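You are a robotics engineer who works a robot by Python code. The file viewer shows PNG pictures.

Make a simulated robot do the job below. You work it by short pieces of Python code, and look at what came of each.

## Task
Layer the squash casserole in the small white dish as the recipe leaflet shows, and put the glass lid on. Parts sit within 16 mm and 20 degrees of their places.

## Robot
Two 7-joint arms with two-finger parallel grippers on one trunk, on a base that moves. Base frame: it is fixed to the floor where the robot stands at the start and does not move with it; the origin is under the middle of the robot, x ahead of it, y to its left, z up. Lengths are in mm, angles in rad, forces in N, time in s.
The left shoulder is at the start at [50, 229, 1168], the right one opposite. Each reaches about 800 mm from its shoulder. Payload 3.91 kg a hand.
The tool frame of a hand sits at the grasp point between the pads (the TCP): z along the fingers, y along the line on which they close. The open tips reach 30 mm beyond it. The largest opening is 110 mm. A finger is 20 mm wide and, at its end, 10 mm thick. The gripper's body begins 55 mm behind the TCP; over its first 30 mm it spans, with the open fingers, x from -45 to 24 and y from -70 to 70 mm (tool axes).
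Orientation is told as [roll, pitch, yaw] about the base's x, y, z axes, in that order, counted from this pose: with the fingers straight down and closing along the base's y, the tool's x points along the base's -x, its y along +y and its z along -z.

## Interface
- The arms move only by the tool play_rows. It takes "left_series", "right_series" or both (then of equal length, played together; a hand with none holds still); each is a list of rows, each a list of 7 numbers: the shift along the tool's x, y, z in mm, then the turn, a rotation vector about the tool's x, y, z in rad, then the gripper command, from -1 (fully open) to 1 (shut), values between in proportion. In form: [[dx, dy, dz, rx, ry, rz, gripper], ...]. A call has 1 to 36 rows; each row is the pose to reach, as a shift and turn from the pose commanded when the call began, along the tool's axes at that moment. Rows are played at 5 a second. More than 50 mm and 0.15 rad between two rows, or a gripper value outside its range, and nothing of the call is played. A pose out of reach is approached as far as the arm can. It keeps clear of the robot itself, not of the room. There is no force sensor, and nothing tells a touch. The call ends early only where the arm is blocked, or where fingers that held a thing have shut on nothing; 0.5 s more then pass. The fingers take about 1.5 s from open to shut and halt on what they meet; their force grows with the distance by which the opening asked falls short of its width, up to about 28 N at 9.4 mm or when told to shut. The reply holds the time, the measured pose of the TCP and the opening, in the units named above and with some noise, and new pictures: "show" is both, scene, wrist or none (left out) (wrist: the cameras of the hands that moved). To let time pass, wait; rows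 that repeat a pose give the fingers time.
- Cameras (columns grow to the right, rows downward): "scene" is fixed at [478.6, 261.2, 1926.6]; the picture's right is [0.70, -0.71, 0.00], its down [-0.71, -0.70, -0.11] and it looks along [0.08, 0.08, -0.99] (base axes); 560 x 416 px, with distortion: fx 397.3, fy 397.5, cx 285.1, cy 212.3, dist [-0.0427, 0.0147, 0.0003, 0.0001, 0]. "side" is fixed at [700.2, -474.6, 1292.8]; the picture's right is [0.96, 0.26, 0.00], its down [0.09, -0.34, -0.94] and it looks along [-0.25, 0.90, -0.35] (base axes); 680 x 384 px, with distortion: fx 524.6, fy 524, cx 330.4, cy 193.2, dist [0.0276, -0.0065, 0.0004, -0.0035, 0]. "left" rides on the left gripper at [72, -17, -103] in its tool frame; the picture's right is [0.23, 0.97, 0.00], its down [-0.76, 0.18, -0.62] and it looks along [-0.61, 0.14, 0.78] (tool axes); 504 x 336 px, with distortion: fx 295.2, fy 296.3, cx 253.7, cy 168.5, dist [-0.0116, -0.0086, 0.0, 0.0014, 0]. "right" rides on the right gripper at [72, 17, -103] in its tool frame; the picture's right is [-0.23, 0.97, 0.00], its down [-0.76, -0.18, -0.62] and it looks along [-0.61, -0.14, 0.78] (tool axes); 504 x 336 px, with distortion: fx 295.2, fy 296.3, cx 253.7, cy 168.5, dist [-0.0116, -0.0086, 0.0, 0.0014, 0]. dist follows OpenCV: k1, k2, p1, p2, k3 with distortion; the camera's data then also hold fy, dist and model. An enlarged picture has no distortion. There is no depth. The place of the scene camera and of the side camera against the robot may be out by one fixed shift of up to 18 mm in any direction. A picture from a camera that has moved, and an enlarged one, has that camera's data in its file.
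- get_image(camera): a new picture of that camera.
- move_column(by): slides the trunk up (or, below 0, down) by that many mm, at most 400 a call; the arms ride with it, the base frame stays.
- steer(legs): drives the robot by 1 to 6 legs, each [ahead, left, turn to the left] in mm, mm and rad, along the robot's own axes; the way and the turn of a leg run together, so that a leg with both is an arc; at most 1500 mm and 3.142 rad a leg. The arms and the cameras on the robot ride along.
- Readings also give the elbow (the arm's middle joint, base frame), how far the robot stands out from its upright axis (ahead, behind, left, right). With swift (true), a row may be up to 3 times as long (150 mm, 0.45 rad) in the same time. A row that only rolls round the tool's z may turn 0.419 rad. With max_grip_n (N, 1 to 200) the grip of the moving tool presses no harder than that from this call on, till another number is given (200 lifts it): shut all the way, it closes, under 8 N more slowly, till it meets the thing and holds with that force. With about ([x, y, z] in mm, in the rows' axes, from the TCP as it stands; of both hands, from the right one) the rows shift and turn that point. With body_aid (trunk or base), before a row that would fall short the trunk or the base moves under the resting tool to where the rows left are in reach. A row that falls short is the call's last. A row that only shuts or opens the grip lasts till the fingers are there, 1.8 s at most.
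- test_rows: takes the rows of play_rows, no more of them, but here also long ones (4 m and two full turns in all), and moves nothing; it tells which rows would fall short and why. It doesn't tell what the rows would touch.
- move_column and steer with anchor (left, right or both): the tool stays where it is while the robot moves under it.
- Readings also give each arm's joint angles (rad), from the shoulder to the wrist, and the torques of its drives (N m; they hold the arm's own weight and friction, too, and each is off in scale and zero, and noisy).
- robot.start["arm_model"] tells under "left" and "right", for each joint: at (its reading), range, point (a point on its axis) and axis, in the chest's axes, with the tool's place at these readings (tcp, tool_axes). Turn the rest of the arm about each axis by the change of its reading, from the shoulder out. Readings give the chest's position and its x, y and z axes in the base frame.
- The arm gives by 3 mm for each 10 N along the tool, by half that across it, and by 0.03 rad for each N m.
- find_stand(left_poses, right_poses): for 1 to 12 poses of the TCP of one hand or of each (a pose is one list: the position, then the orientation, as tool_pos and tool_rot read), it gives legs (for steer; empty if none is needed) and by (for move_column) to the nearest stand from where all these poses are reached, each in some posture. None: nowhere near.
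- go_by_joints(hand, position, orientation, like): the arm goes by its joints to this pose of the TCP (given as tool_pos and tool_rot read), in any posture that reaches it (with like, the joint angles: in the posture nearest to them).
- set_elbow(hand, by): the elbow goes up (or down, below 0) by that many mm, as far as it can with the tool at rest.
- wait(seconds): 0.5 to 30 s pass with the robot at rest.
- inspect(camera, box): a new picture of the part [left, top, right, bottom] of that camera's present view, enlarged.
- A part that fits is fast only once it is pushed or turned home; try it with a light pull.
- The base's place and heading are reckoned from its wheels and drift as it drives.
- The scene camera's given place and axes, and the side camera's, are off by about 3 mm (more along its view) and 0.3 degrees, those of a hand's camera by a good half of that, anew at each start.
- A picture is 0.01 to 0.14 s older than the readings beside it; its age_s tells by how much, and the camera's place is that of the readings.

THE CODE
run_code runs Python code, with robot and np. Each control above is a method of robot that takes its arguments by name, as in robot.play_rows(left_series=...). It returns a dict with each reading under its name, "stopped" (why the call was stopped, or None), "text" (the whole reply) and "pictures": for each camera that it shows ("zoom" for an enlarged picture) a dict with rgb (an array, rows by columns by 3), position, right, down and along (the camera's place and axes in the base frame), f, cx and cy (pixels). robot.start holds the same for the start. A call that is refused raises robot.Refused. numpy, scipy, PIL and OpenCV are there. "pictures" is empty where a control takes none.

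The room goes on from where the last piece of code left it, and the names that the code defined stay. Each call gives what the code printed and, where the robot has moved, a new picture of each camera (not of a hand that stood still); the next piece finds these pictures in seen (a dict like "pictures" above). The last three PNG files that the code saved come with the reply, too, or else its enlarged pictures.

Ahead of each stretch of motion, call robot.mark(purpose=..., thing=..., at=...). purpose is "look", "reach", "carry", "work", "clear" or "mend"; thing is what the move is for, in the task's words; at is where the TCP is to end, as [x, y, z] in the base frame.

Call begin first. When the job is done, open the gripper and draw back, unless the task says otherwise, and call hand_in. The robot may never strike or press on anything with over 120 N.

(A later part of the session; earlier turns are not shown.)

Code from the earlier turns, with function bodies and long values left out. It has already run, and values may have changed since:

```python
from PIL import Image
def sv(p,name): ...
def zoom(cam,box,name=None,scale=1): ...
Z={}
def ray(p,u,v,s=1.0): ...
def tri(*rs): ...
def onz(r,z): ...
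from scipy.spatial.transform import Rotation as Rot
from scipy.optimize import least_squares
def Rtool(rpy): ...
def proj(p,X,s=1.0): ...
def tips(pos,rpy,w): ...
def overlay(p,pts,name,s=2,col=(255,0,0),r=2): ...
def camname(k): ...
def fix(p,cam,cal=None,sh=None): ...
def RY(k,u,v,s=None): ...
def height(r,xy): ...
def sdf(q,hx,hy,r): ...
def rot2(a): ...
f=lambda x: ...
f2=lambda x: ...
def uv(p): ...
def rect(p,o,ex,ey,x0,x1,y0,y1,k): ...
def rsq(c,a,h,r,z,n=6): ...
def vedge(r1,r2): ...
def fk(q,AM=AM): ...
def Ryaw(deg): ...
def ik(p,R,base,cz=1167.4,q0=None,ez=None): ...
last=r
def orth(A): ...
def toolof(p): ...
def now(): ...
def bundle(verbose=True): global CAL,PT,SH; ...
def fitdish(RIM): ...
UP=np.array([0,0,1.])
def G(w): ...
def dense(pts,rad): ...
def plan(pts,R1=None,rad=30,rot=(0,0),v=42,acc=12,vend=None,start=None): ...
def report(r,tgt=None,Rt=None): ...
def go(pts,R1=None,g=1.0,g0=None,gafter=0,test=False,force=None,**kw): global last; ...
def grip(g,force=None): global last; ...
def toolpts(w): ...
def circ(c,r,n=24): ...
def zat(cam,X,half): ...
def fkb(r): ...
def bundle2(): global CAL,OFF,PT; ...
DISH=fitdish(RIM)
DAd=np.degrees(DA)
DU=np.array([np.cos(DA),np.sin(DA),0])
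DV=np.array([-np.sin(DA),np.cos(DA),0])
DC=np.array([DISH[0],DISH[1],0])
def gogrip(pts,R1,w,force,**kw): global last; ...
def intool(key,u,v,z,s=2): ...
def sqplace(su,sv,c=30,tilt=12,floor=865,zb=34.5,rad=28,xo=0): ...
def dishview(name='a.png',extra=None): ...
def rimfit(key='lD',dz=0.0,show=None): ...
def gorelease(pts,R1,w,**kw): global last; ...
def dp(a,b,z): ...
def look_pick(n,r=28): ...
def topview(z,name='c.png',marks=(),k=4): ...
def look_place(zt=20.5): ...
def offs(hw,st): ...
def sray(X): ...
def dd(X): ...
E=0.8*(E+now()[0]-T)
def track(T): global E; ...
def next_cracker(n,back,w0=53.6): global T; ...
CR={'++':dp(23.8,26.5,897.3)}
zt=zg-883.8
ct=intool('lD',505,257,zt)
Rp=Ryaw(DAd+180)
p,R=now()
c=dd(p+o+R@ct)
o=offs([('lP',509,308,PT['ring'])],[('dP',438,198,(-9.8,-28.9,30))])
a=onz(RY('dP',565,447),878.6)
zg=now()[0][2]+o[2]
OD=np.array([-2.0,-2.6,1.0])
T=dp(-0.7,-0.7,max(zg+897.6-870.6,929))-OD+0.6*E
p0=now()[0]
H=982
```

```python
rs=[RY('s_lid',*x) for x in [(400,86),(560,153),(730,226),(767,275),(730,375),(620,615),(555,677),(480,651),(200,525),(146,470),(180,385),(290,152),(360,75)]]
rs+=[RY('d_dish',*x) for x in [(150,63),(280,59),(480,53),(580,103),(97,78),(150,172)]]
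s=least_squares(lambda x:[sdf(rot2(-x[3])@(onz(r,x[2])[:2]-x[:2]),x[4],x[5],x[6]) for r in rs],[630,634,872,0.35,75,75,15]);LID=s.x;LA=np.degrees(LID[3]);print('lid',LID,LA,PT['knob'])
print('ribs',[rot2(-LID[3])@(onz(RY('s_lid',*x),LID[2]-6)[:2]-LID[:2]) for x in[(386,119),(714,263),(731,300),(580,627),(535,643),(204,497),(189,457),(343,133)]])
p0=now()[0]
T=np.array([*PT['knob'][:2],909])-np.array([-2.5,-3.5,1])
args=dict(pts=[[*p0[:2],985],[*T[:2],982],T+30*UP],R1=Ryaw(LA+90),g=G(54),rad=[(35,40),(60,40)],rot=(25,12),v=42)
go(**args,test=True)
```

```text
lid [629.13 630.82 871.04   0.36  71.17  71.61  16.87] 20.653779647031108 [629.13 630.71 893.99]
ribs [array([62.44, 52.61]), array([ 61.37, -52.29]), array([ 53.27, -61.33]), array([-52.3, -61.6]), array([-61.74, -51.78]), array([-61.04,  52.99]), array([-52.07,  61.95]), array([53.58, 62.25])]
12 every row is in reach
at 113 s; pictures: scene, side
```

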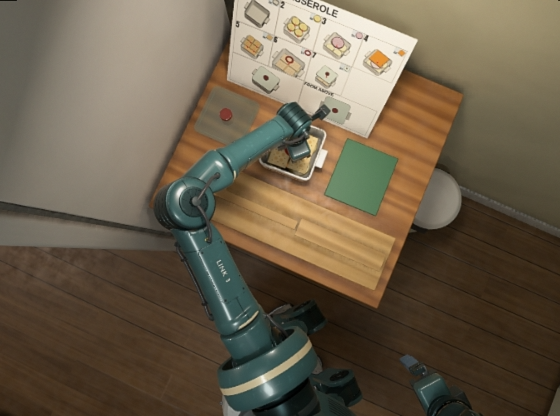

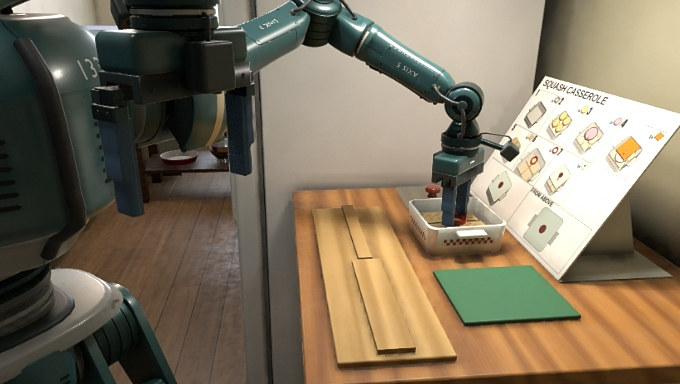

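```python
robot.mark(purpose='clear',thing='red pepper ring',at=(p0+55*UP).tolist())
grip(G(54))
robot.mark(purpose='reach',thing='glass lid',at=T.tolist())
go(**args);track(T+30*UP)
look_pick('knob',17);topview(905.3,marks=[(0,0)])
Z['lL']=zoom('left',[0,0,504,336]);overlay(fix(Z['lL'],'left'),np.vstack([rsq(LID,LID[3],71.4,17,LID[2]),PT['knob'],circ(PT['knob'],17)]),'a.png',2,r=1);print(proj(fix(Z['lL'],'left'),PT['knob'],2))
```

```text
t 113.6 stopped None pos [685.07 438.18 929.08] err None rerr None w 53.5
  q [0.103, 1.892, -0.653, 1.532, -1.178, 1.068, -0.354] tq [4.87, 13.71, 5.12, -2.32, -0.03, 0.0, -0.02] elbow uv [ 546.97  260.56 1257.1 ] chest [193.9, -41.6, 1169.0]
12 rows t 116.4 stopped None pos [632.81 633.3  935.58] err [ 1.19 -0.91 -2.42] rerr [0.01 0.08 0.11] w 53.5
  q [0.398, 1.758, -1.025, 0.84, -1.005, 1.253, -1.831] tq [1.94, 15.29, 3.48, -3.11, 0.06, -0.08, -0.01] elbow uv [ 545.79  273.88 1210.4 ] chest [193.9, -41.6, 1169.0]
[[241.55 405.79 668.15 286.4 ]
 [260.79 259.68 694.24 314.68]
 [659.83 487.39 436.67 292.86]
 [712.03 355.45 459.08 321.36]
 [507.59 335.31 544.14 353.32]]
[522.26 226.2 ]
at 116 s; pictures: scene, left, side, b.png, c.png, a.png
```

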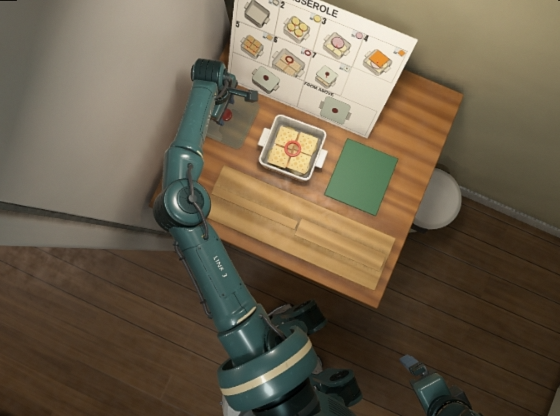

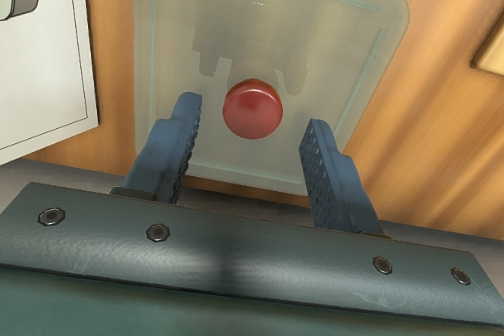

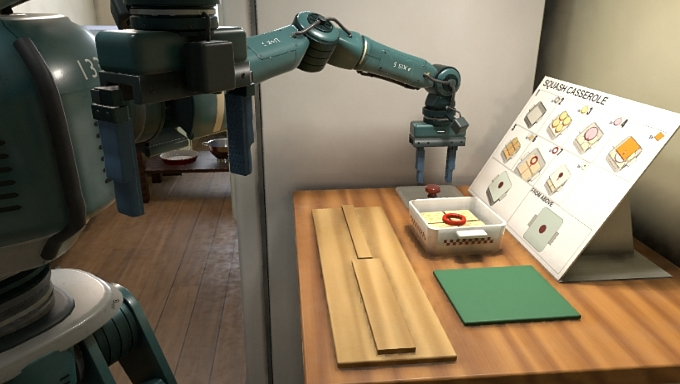

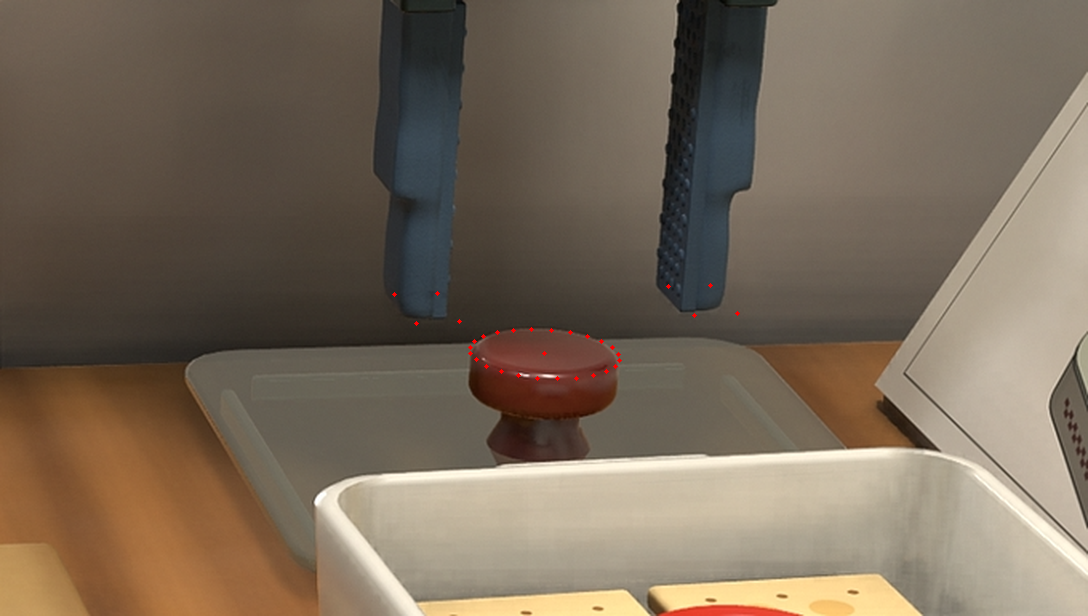

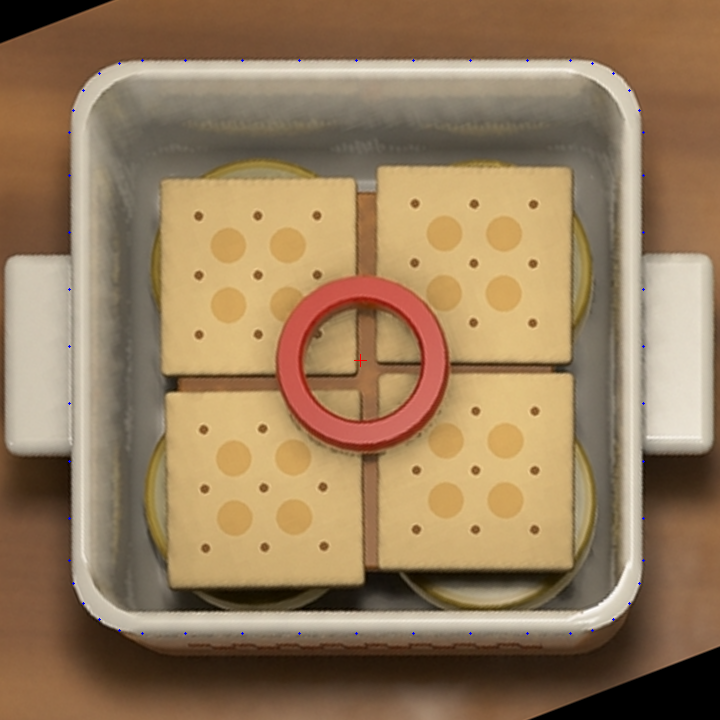

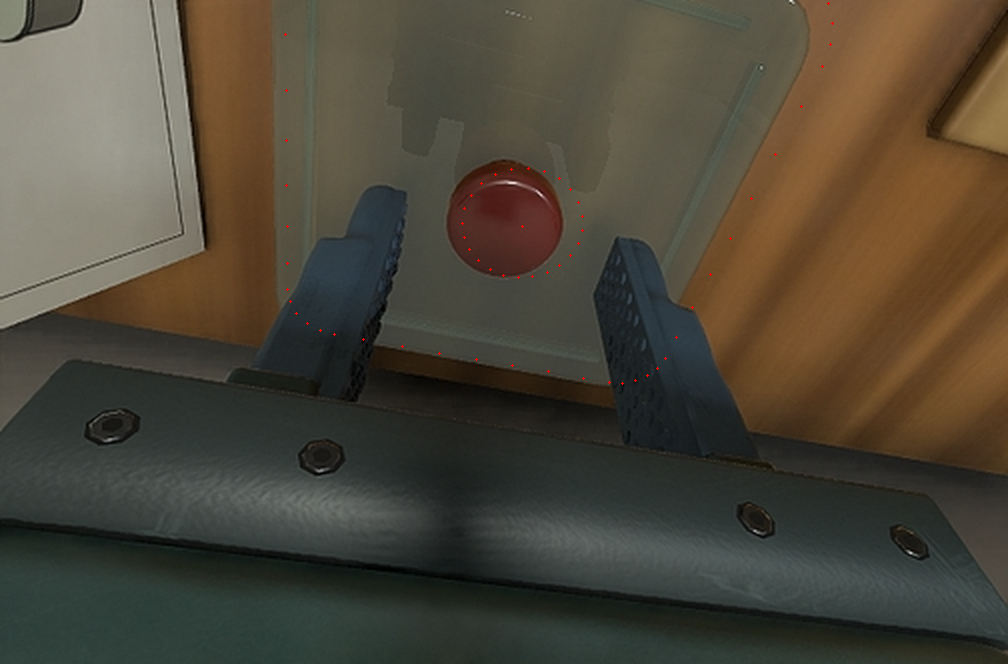

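```python
o=offs([('lL',505,224.5,PT['knob'])],[('dP',681,311,(9.8,-27.5,30)),('dP',446,316,(9.8,27.5,30))])
assert np.linalg.norm(o)<7
T=np.array([*PT['knob'][:2],908])-o+0.6*E
robot.mark(purpose='reach',thing='glass lid',at=T.tolist())
gogrip([T],Ryaw(LA+90),54,24);track(T)
zg=now()[0][2]+o[2];print(zg,E)
assert 29<last['left_grip_width']<36
Z['lG']=zoom('left',[0,0,504,336]);Rg=now()[1]
OD=np.array([-2.2,-1.8,1.0])
Tf=dp(-0.3,-0.3,zg+52)-OD;T=Tf+16*UP+0.6*E
p0=now()[0];H=p0[2]+98
Rl=Rot.from_euler('z',np.radians(DAd-LA)).as_matrix()@Rg
robot.mark(purpose='carry',thing='glass lid',at=Tf.tolist())
go([[*p0[:2],H],[*T[:2],H],T],Rl,rad=[(32,45),(55,24)],rot=(40,15),v=34,acc=9,vend=4);track(T)
look_place(zg-894)
Z['dL']=zat('side',DC+930*UP,100)
p,R=now();c=p+OD+R@np.array([0,0,zg-871]);overlay(fix(Z['dL'],'side'),np.vstack([rsq(c,DISH[3],71.4,17,c[2])]),'c.png',1.6,r=1)
```

```text
offset [-3.06 -3.23  1.99] res 0.6386371521876626
5 rows t 118.5 stopped None pos [632.32 633.56 906.59] err [-1.2  -0.23  1.32] rerr [ 0.09  0.13 -0.34] w 33.2
  q [0.387, 1.7, -1.051, 0.801, -0.997, 1.21, -1.854] tq [2.25, 15.67, 3.5, -2.93, 0.04, -0.06, 0.0] elbow uv [ 551.01  272.4  1192.7 ] chest [193.9, -41.6, 1169.0]
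908.5785368008392 [ 0.82 -0.39  0.07]
15 rows t 122.0 stopped None pos [688.47 437.81 976.94] err [1.96 0.19 1.32] rerr [-0.08 -0.22  0.12] w 33.2
  q [0.23, 1.918, -0.639, 1.532, -1.196, 1.213, -1.093] tq [5.02, 14.22, 6.08, -2.43, -0.14, -0.12, 0.04] elbow uv [ 535.03  265.17 1264.3 ] chest [194.0, -41.4, 1169.0]
rim n 0 offset (true-now) [0. 0. 0.] rms 0.0
centre px [506.28 279.16] [592.09 122.15]
at 122 s; pictures: scene, left, side, a.png, b.png, c.png
```

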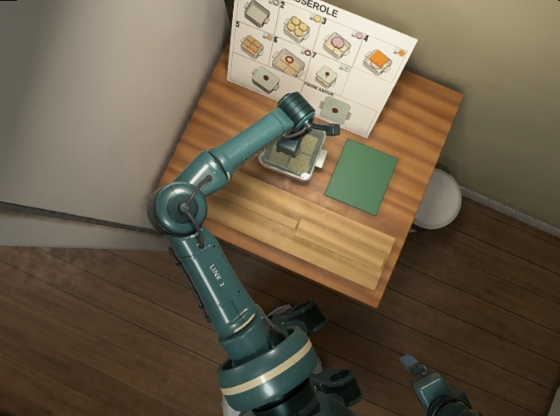

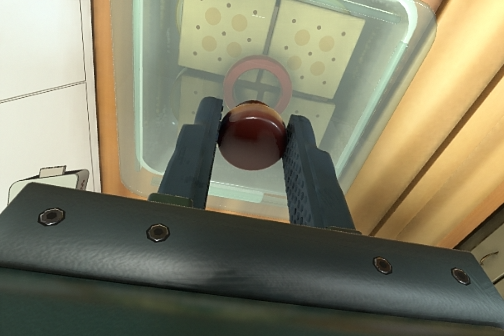

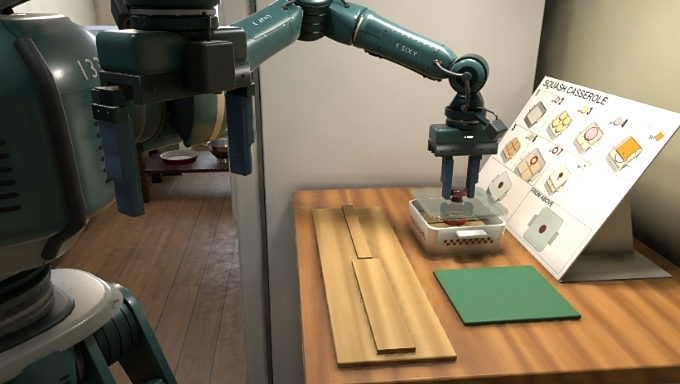

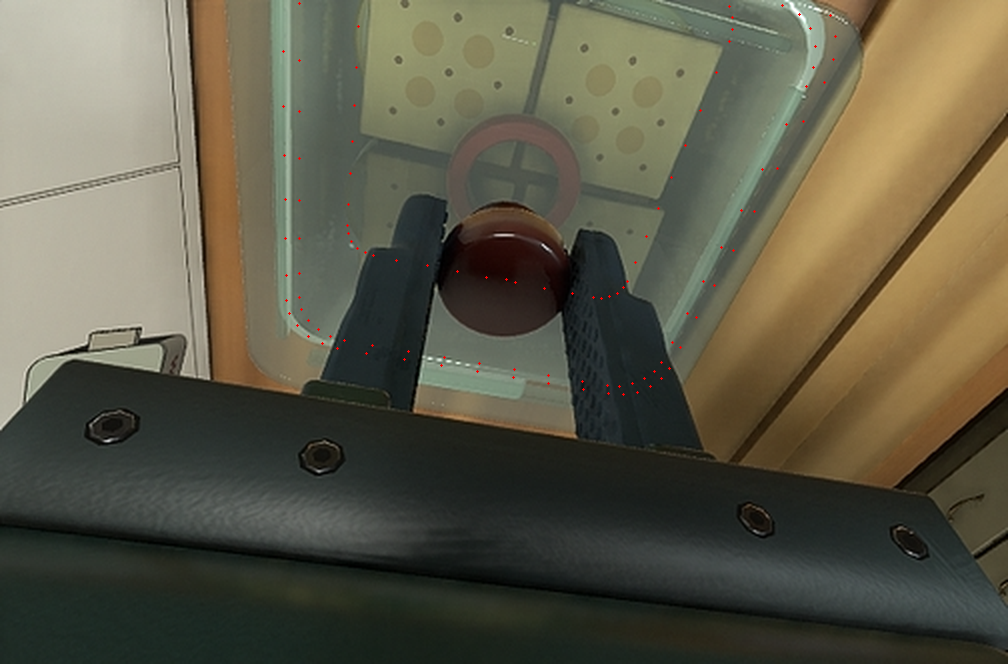

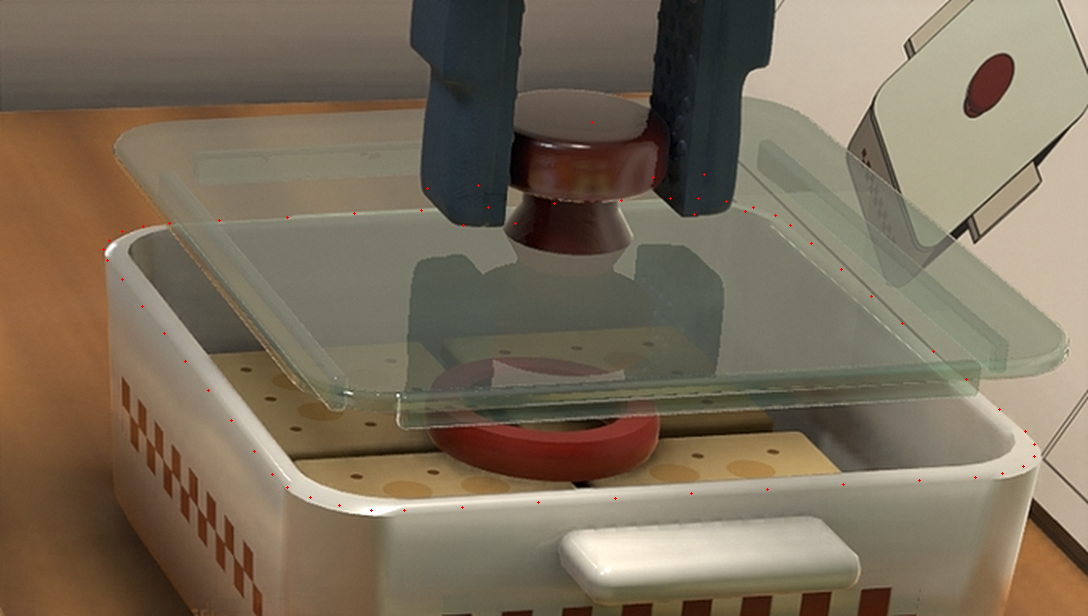

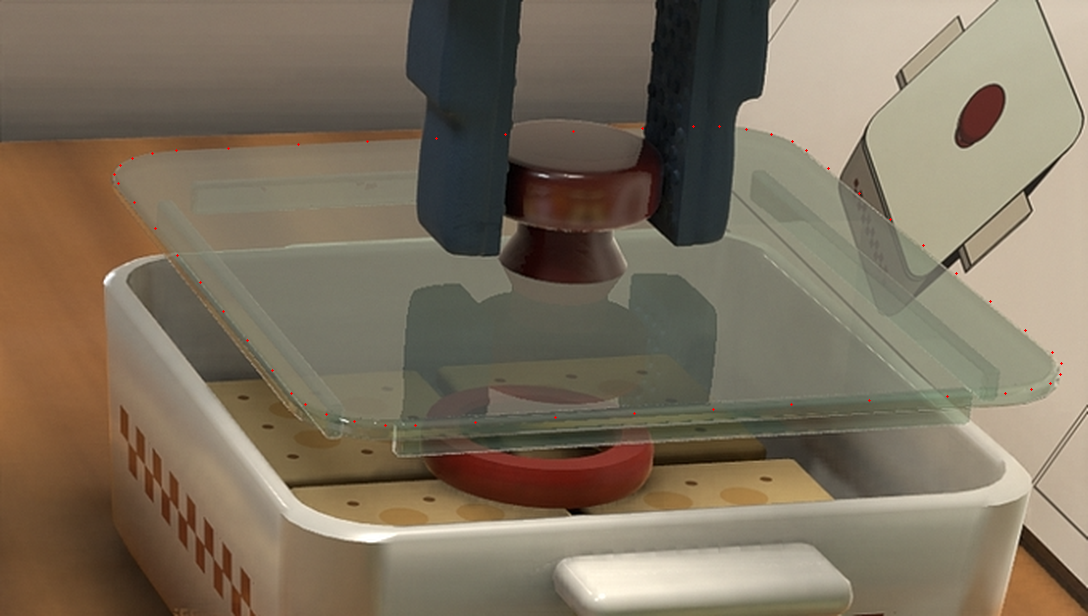

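```python
o=offs([('lD',449,73,CR['+-']),('lD',615,111,CR['--'])],[('dD',683,216,(9.8,-17.3,30)),('dD',504,225,(9.8,17.3,30))])
kt=intool('lD',503.5,280,zg-894);p,R=now();c=p+o+R@(kt+np.array([0,0,23]));print(kt,dd(c),E)
assert np.linalg.norm(o)<6
T=p+(dp(-0.3,-0.3,921.6)-c)+0.5*E;print(T-p)
robot.mark(purpose='carry',thing='glass lid',at=T.tolist())
go([T+8*UP,T],Rl,rad=4,acc=5,vend=2);track(T)
p,R=now();print(dd(p+o+R@(kt+np.array([0,0,23]))))
Z['dL']=zat('side',DC+920*UP,100);Image.fromarray(Z['dL']['rgb']).resize((1088,616),Image.LANCZOS).save('b.png');dishview()
```

```text
offset [-1.66 -1.48 -0.15] res 0.17028060744106033
[-0.4  -0.61 14.58] [  3.22  -0.86 939.21] [ 2.22 -0.16  1.11]
[ -2.34  -0.97 -17.06]
5 rows t 123.0 stopped None pos [685.9  439.01 962.26] err [-0.23  2.17  2.37] rerr [-0.01 -0.04  0.17] w 33.2
  q [0.227, 1.904, -0.667, 1.541, -1.206, 1.178, -1.086] tq [3.07, 11.25, 4.79, -1.93, -0.05, -0.16, 0.03] elbow uv [ 535.5   264.99 1259.8 ] chest [193.7, -41.8, 1169.1]
[  1.26   1.36 924.53]
at 123 s; pictures: scene, left, side, b.png, a.png
```

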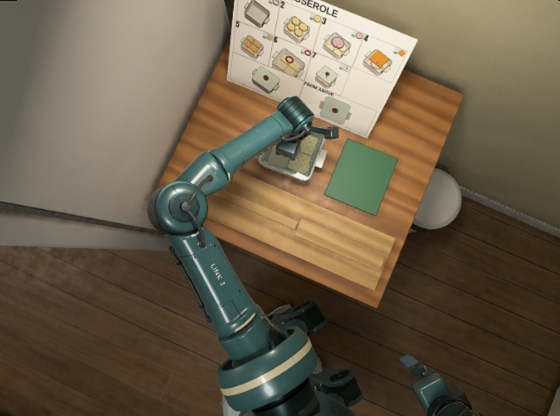

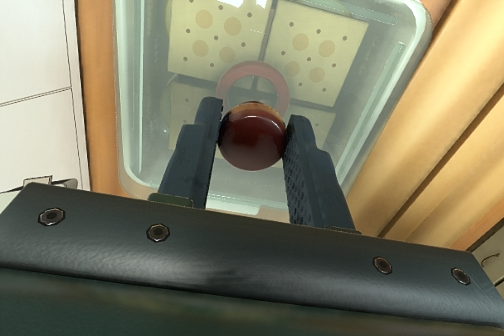

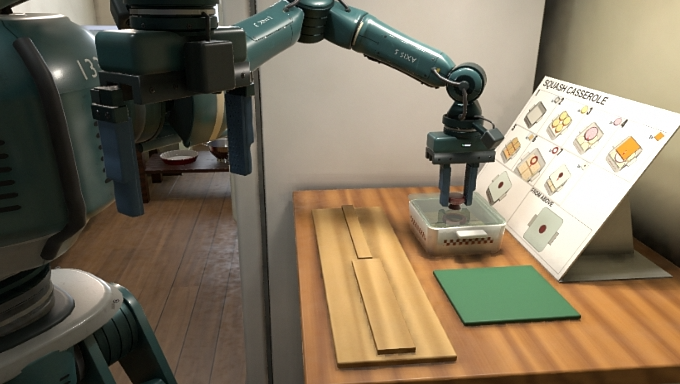

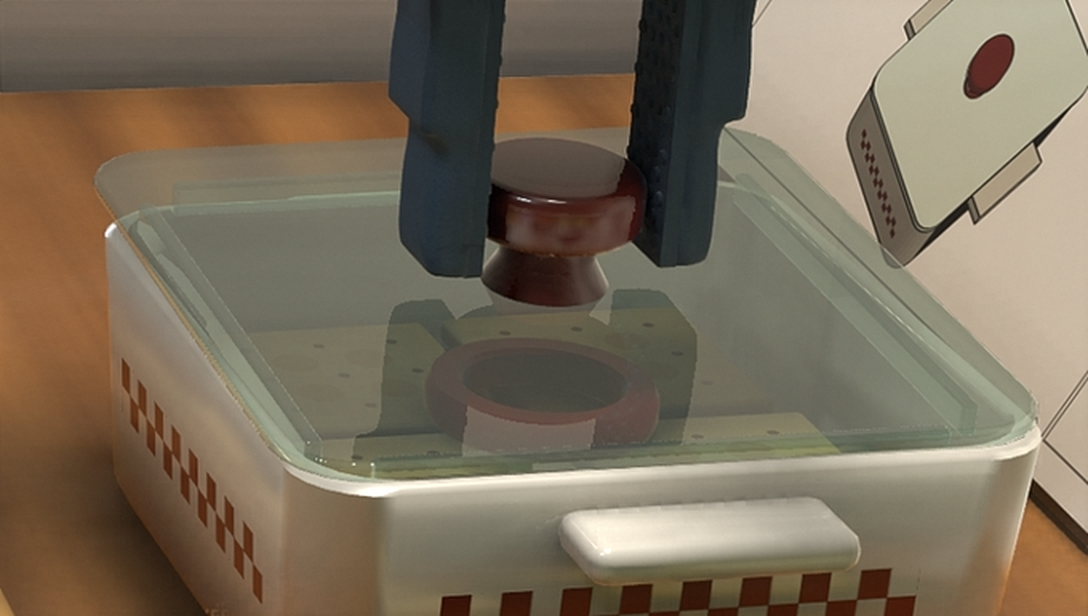

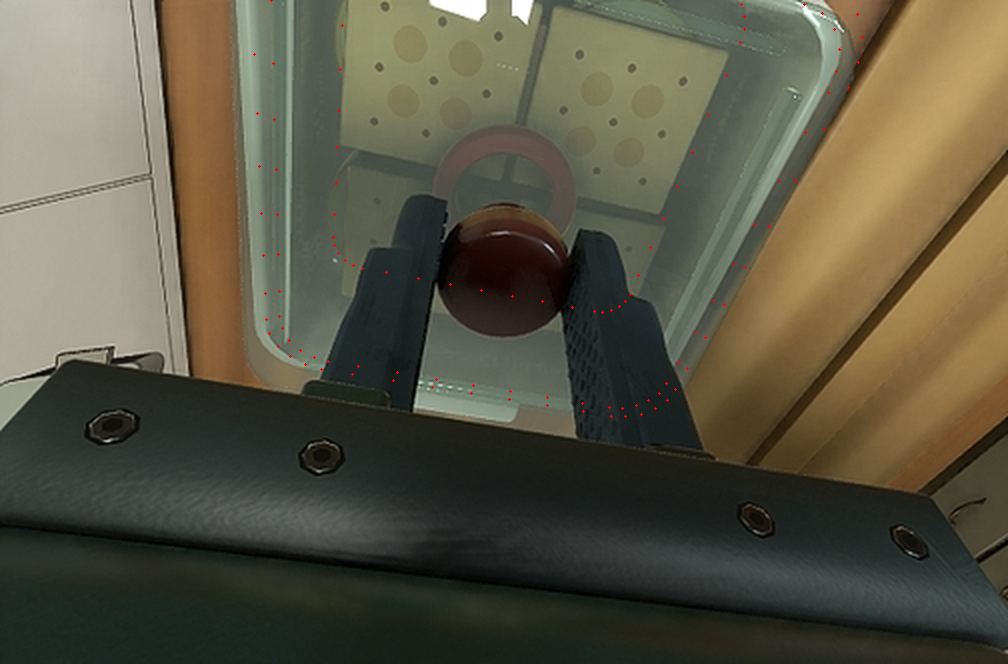

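```python
Z['e1']=zoom('left',[110,135,270,240],'a.png',2)
Z['e2']=zoom('side',[400,180,513,244],'b.png',1.6)
Z['e3']=zoom('left',[290,0,450,106],'c.png',2)
o2=offs([('lD',434,80,CR['+-']),('lD',620.5,122,CR['--'])],[('dL',661,267,(9.8,-17.3,30)),('dL',481,276,(9.8,17.3,30))]);p,R=now();print(dd(p+o2+R@(kt+np.array([0,0,5]))))
# rib outline, from the picture taken while the lid lay on the table
pl=fix(Z['lL'],'left');pl['position']=pl['position']+np.array([-3.06,-3.23,1.99])
for x in [(768,63),(757,60),(673,257),(305,100),(315,100),(450,340),(450,328),(700,5),(745,17),(745,29)]:
    print(x,[rot2(-LID[3])@(onz(ray(pl,*x,2),z)[:2]-LID[:2]) for z in (867,861)])
```

```text
offset [-1.64 -2.39 -0.15] res 1.3170831444906825
[  0.93   0.48 942.53]
(768, 63) [array([-63.49, -52.8 ]), array([-66.3 , -52.02])]
(757, 60) [array([-60.08, -52.81]), array([-62.77, -52.03])]
(673, 257) [array([-62.95,  12.31]), array([-65.74,  15.34])]
(305, 100) [array([ 63.65, -12.75]), array([ 65.25, -10.58])]
(315, 100) [array([ 60.8 , -13.42]), array([ 62.3 , -11.27])]
(450, 340) [array([ 7.1, 67.3]), array([ 6.73, 72.24])]
(450, 328) [array([ 8.09, 61.4 ]), array([ 7.76, 66.13])]
(700, 5) [array([-38.57, -61.71]), array([-40.52, -61.24])]
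(745, 17) [array([-51.63, -61.85]), array([-54.02, -61.38])]
(745, 29) [array([-53.02, -59.2 ]), array([-55.47, -58.64])]
at 123 s; pictures: a.png, b.png, c.png
```

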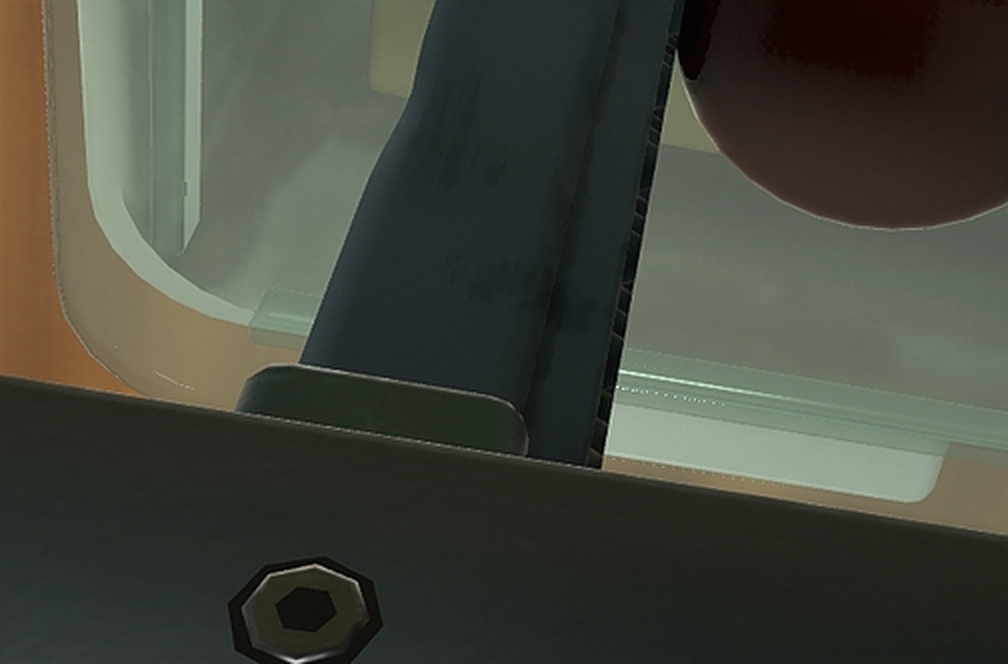

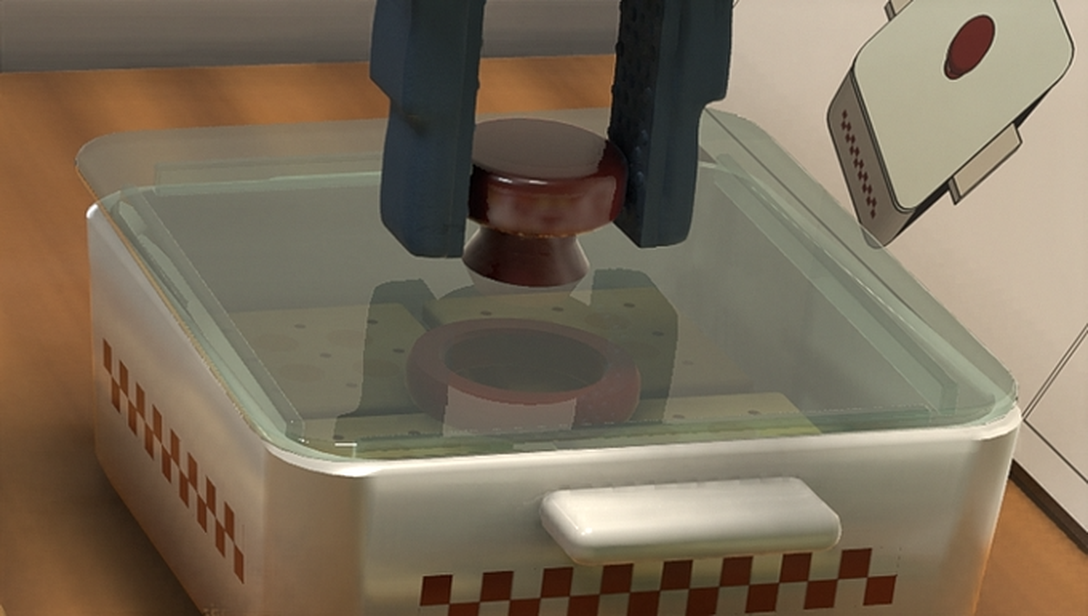

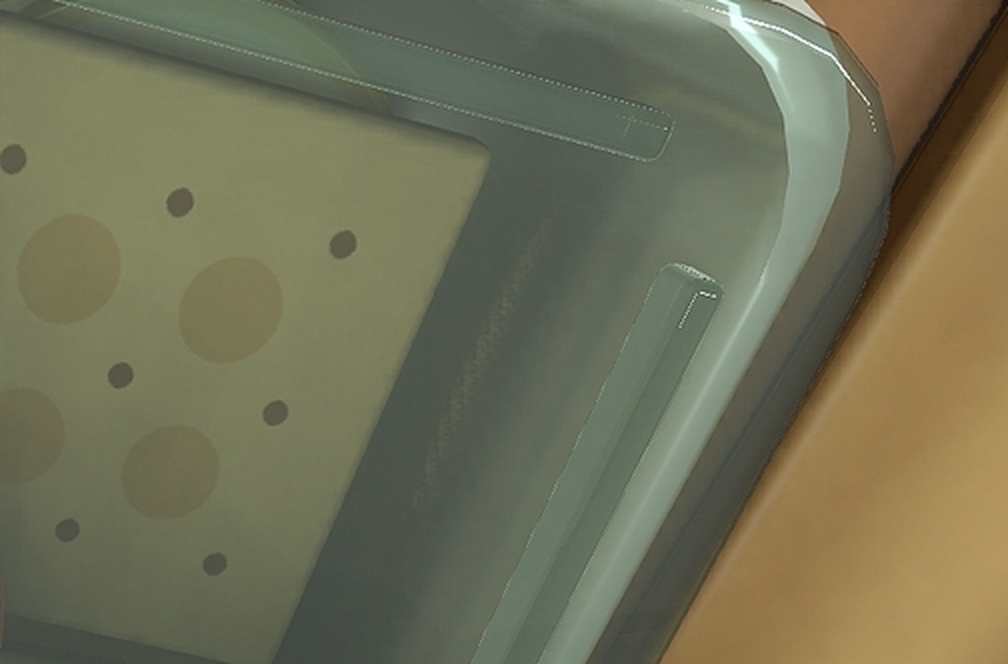

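```python
for n,x,z in [('rib bottom inner L',(263,288),918.6),('rib bottom inner',(630,349),918.6),('rib bottom inner R',(1000,408),918.6),('rib top outer L',(250,343),925),('rib top outer',(630,409),925),('rim outer',(980,445),918.3),('rim outer L',(245,324),918.3),('rim inner L',(245,311),918.3),('lid edge',(700,468),929),('lid edge R',(980,506),929),('rim outer +U',(82,100),918.3),('lid edge +U',(48,100),927)]:
    print(n,dd(onz(RY('e1',*x),z)+o2))
for n,x,z in [('near rib top outer',(672,115),919.5),('near rib top inner',(655,160),919.5),('-U rib top outer end',(722,292),920),('rim outer -U',(700,520),918.3),('lid edge -U',(765,480),925)]:
    print(n,dd(onz(RY('e3',*x),z)+o2))
```

```text
Traceback (most recent call last):
  File "code58", line 2, in <module>
    print(n,dd(onz(RY('e1',*x),z)+o2))
                   ~~^^^^^^^^^
  File "code10", line 2, in RY
    if s is None: s={'s':1.8,'d':1.6,'l':2,'r':2}[k[0]]
                    ~~~~~~~~~~~~~~~~~~~~~~~~~~~~~^^^^^^
KeyError: 'e'
at 123 s; pictures: none, as the robot has not moved
```

```python
Z['le1']=Z['e1'];Z['le3']=Z['e3']
for n,x,z in [('rib bottom inner L',(263,288),918.6),('rib bottom inner',(630,349),918.6),('rib bottom inner R',(1000,408),918.6),('rib top outer L',(250,343),925),('rib top outer',(630,409),925),('rim outer',(980,445),918.3),('rim outer L',(245,324),918.3),('rim inner L',(245,311),918.3),('lid edge',(700,468),929),('lid edge R',(980,506),929),('rim outer +U',(82,100),918.3),('lid edge +U',(48,100),927)]:
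    print(n,dd(onz(RY('le1',*x),z)+o2))
for n,x,z in [('near rib top outer',(672,115),919.5),('near rib top inner',(655,160),919.5),('-U rib top outer end',(722,292),920),('rim outer -U',(700,520),918.3),('lid edge -U',(765,480),925)]:
    print(n,dd(onz(RY('le3',*x),z)+o2))
```

```text
rib bottom inner L [ 54.53  63.89 918.45]
rib bottom inner [ 15.97  63.98 918.45]
rib bottom inner R [-25.06  63.7  918.45]
rib top outer L [ 54.11  65.75 924.85]
rib top outer [ 14.89  66.49 924.85]
rim outer [-24.42  70.12 918.15]
rim outer L [ 56.41  69.78 918.15]
rim inner L [ 56.42  67.89 918.15]
lid edge [  6.6   69.48 928.85]
lid edge R [-23.69  68.6  928.85]
rim outer +U [ 71.93  43.48 918.15]
lid edge +U [ 71.7   37.16 926.85]
near rib top outer [-52.39 -60.41 919.35]
near rib top inner [-52.73 -57.41 919.35]
-U rib top outer end [-62.28 -50.16 919.85]
rim outer -U [-71.27 -32.91 918.15]
lid edge -U [-70.48 -38.92 924.85]
at 123 s; pictures: none, as the robot has not moved
```

```python
p,R=now()
d=-2.8*DV-0.4*DU
robot.mark(purpose='mend',thing='glass lid',at=(p+d-3*UP).tolist())
rows=[list(R.T@x)+[0,0,0,1] for x in (0.5*d+3*UP,d+3*UP,d+1*UP,d-1.2*UP)]
last=robot.play_rows(left_series=rows);report(last)
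print(dd(now()[0]+o2))
Z['dL']=zoom('side',[400,180,513,244],'b.png',1.6)
Z['le1']=zoom('left',[110,135,270,240],'a.png',2)
Z['le3']=zoom('left',[290,0,450,106],'c.png',2)
```

```text
t 124.3 stopped None pos [687.38 434.06 957.95] err None rerr None w 33.2
  q [0.225, 1.902, -0.667, 1.552, -1.211, 1.169, -1.073] tq [4.01, 12.45, 5.5, -1.41, 0.25, 0.17, -0.01] elbow uv [ 536.5   266.21 1258.2 ] chest [194.1, -41.3, 1169.0]
[ -0.28  -5.09 957.81]
at 124 s; pictures: scene, left, side, b.png, a.png, c.png
```

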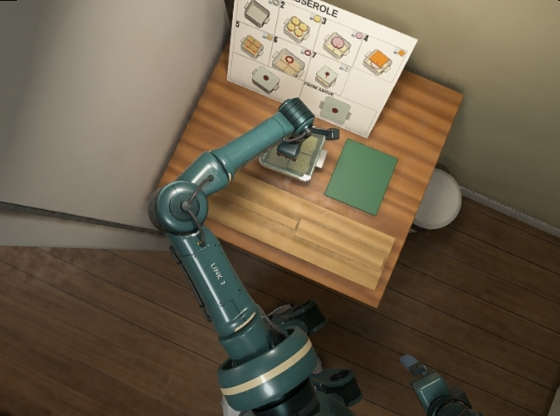

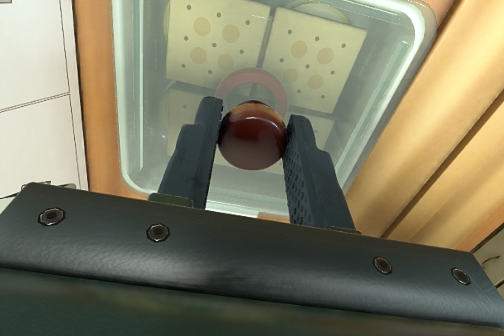

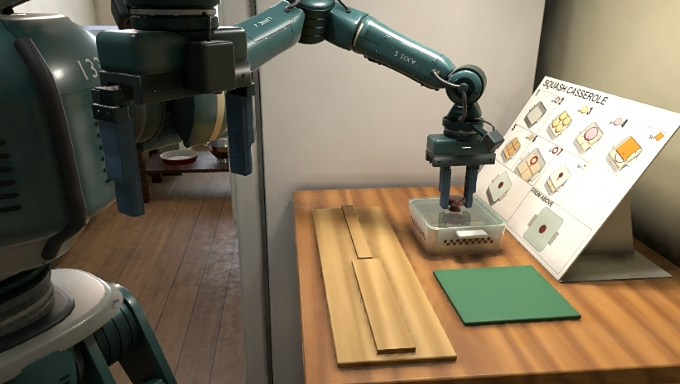

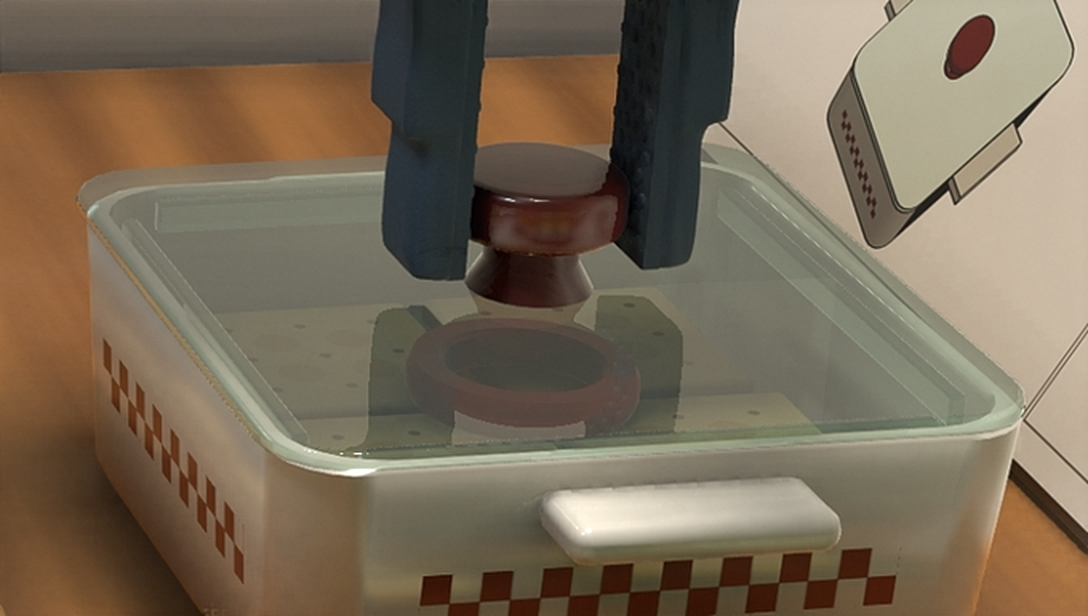

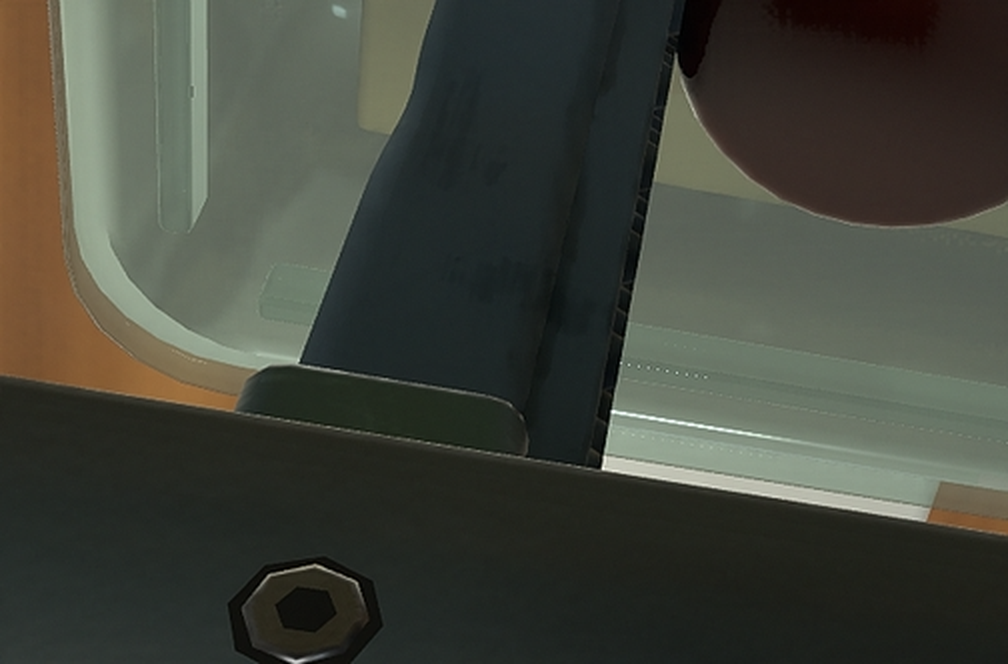

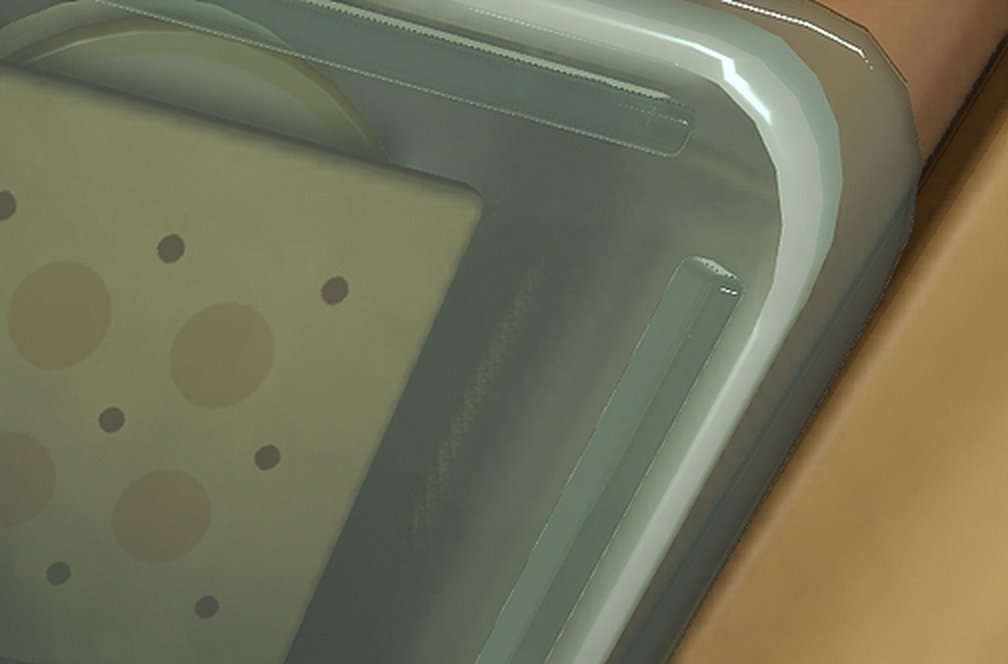

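```python
p0,Ra=now();T=np.array([585,290,1075.])
robot.mark(purpose='clear',thing='glass lid',at=T.tolist())
grip(G(50))
go([p0+75*UP,T],Ra,g=-1,g0=G(50),gafter=10,rad=[(40,60)],v=42)
topview(905.3,marks=[(0,0)],name='a.png')
Z['dE']=zoom('side',[400,180,513,244],'b.png',1.6)
Z['sE']=zoom('scene',[245,108,339,186],'c.png',1.8)
```

```text
t 124.8 stopped None pos [685.75 435.08 959.18] err None rerr None w 50.0
  q [0.216, 1.897, -0.656, 1.552, -1.222, 1.176, -1.065] tq [4.36, 13.14, 5.62, -2.45, -0.02, 0.03, -0.06] elbow uv [ 537.87  263.64 1258.  ] chest [193.9, -41.6, 1169.0]
11 rows t 127.3 stopped None pos [ 585.71  289.42 1074.47] err [ 0.71 -0.58 -0.53] rerr [-0.05  0.22  0.07] w 109.7
  q [0.459, 2.288, -0.559, 2.182, -1.021, 1.244, -0.677] tq [2.56, 8.13, 4.49, -3.2, 0.03, 0.05, -0.04] elbow uv [ 450.93  264.71 1348.  ] chest [193.8, -41.7, 1169.0]
at 127 s; pictures: scene, left, side, a.png, b.png, c.png
```

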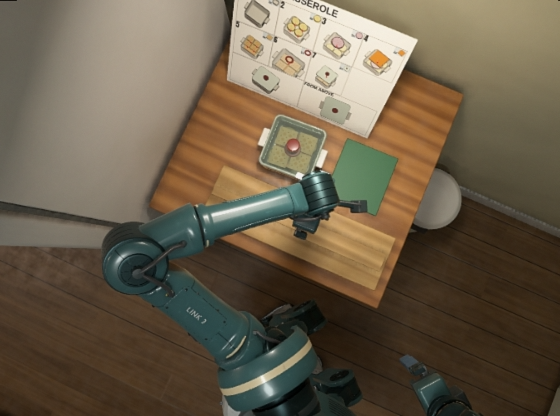

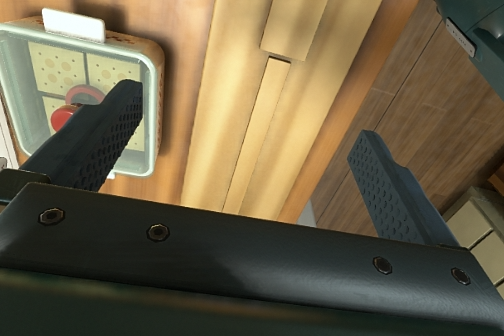

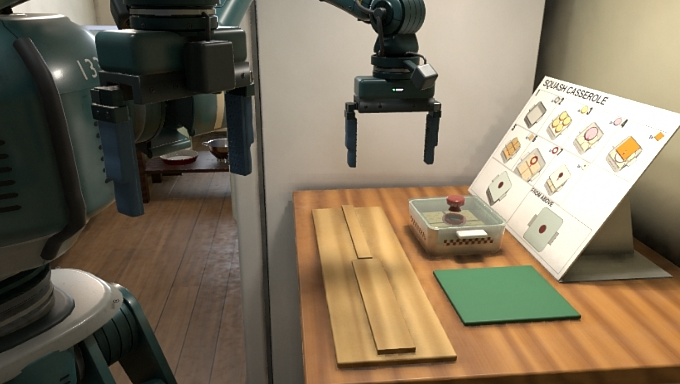

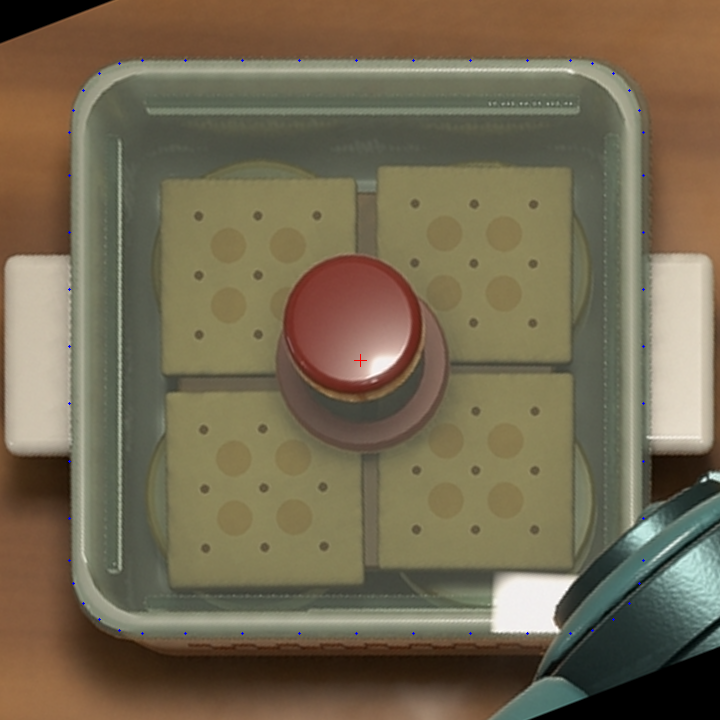

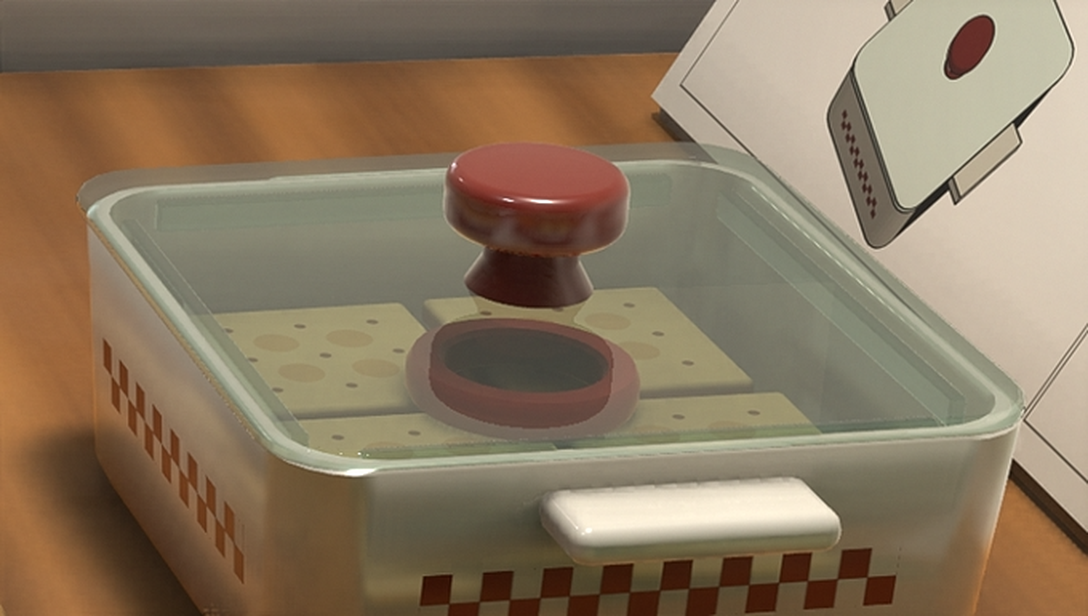

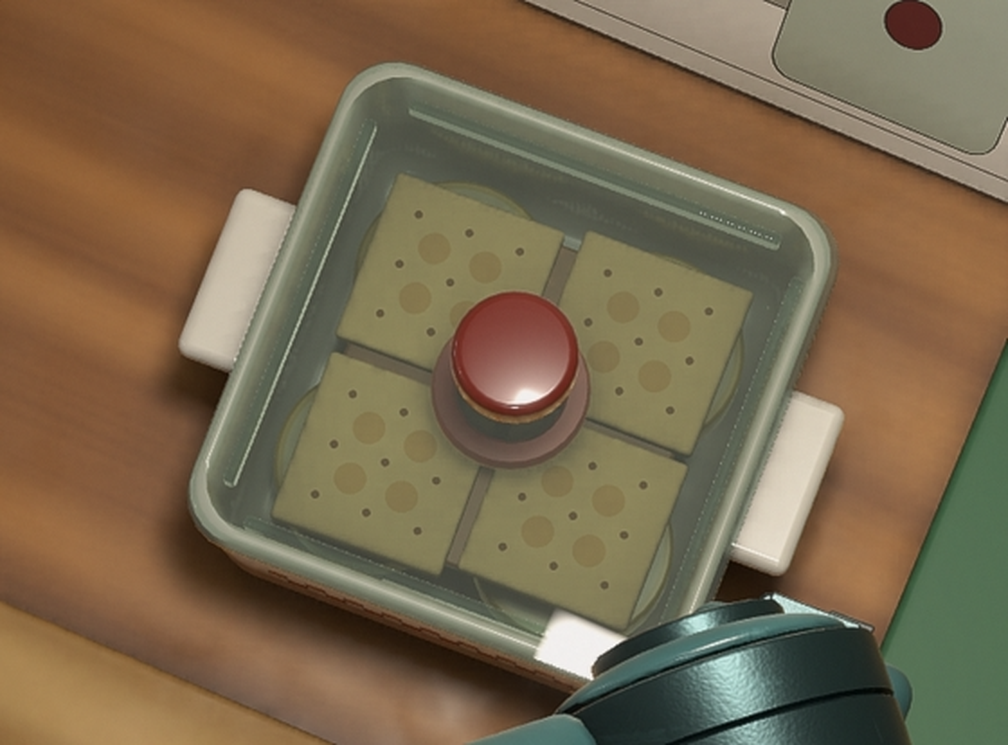

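Request:
hand_in()

```text
Handed in.
```

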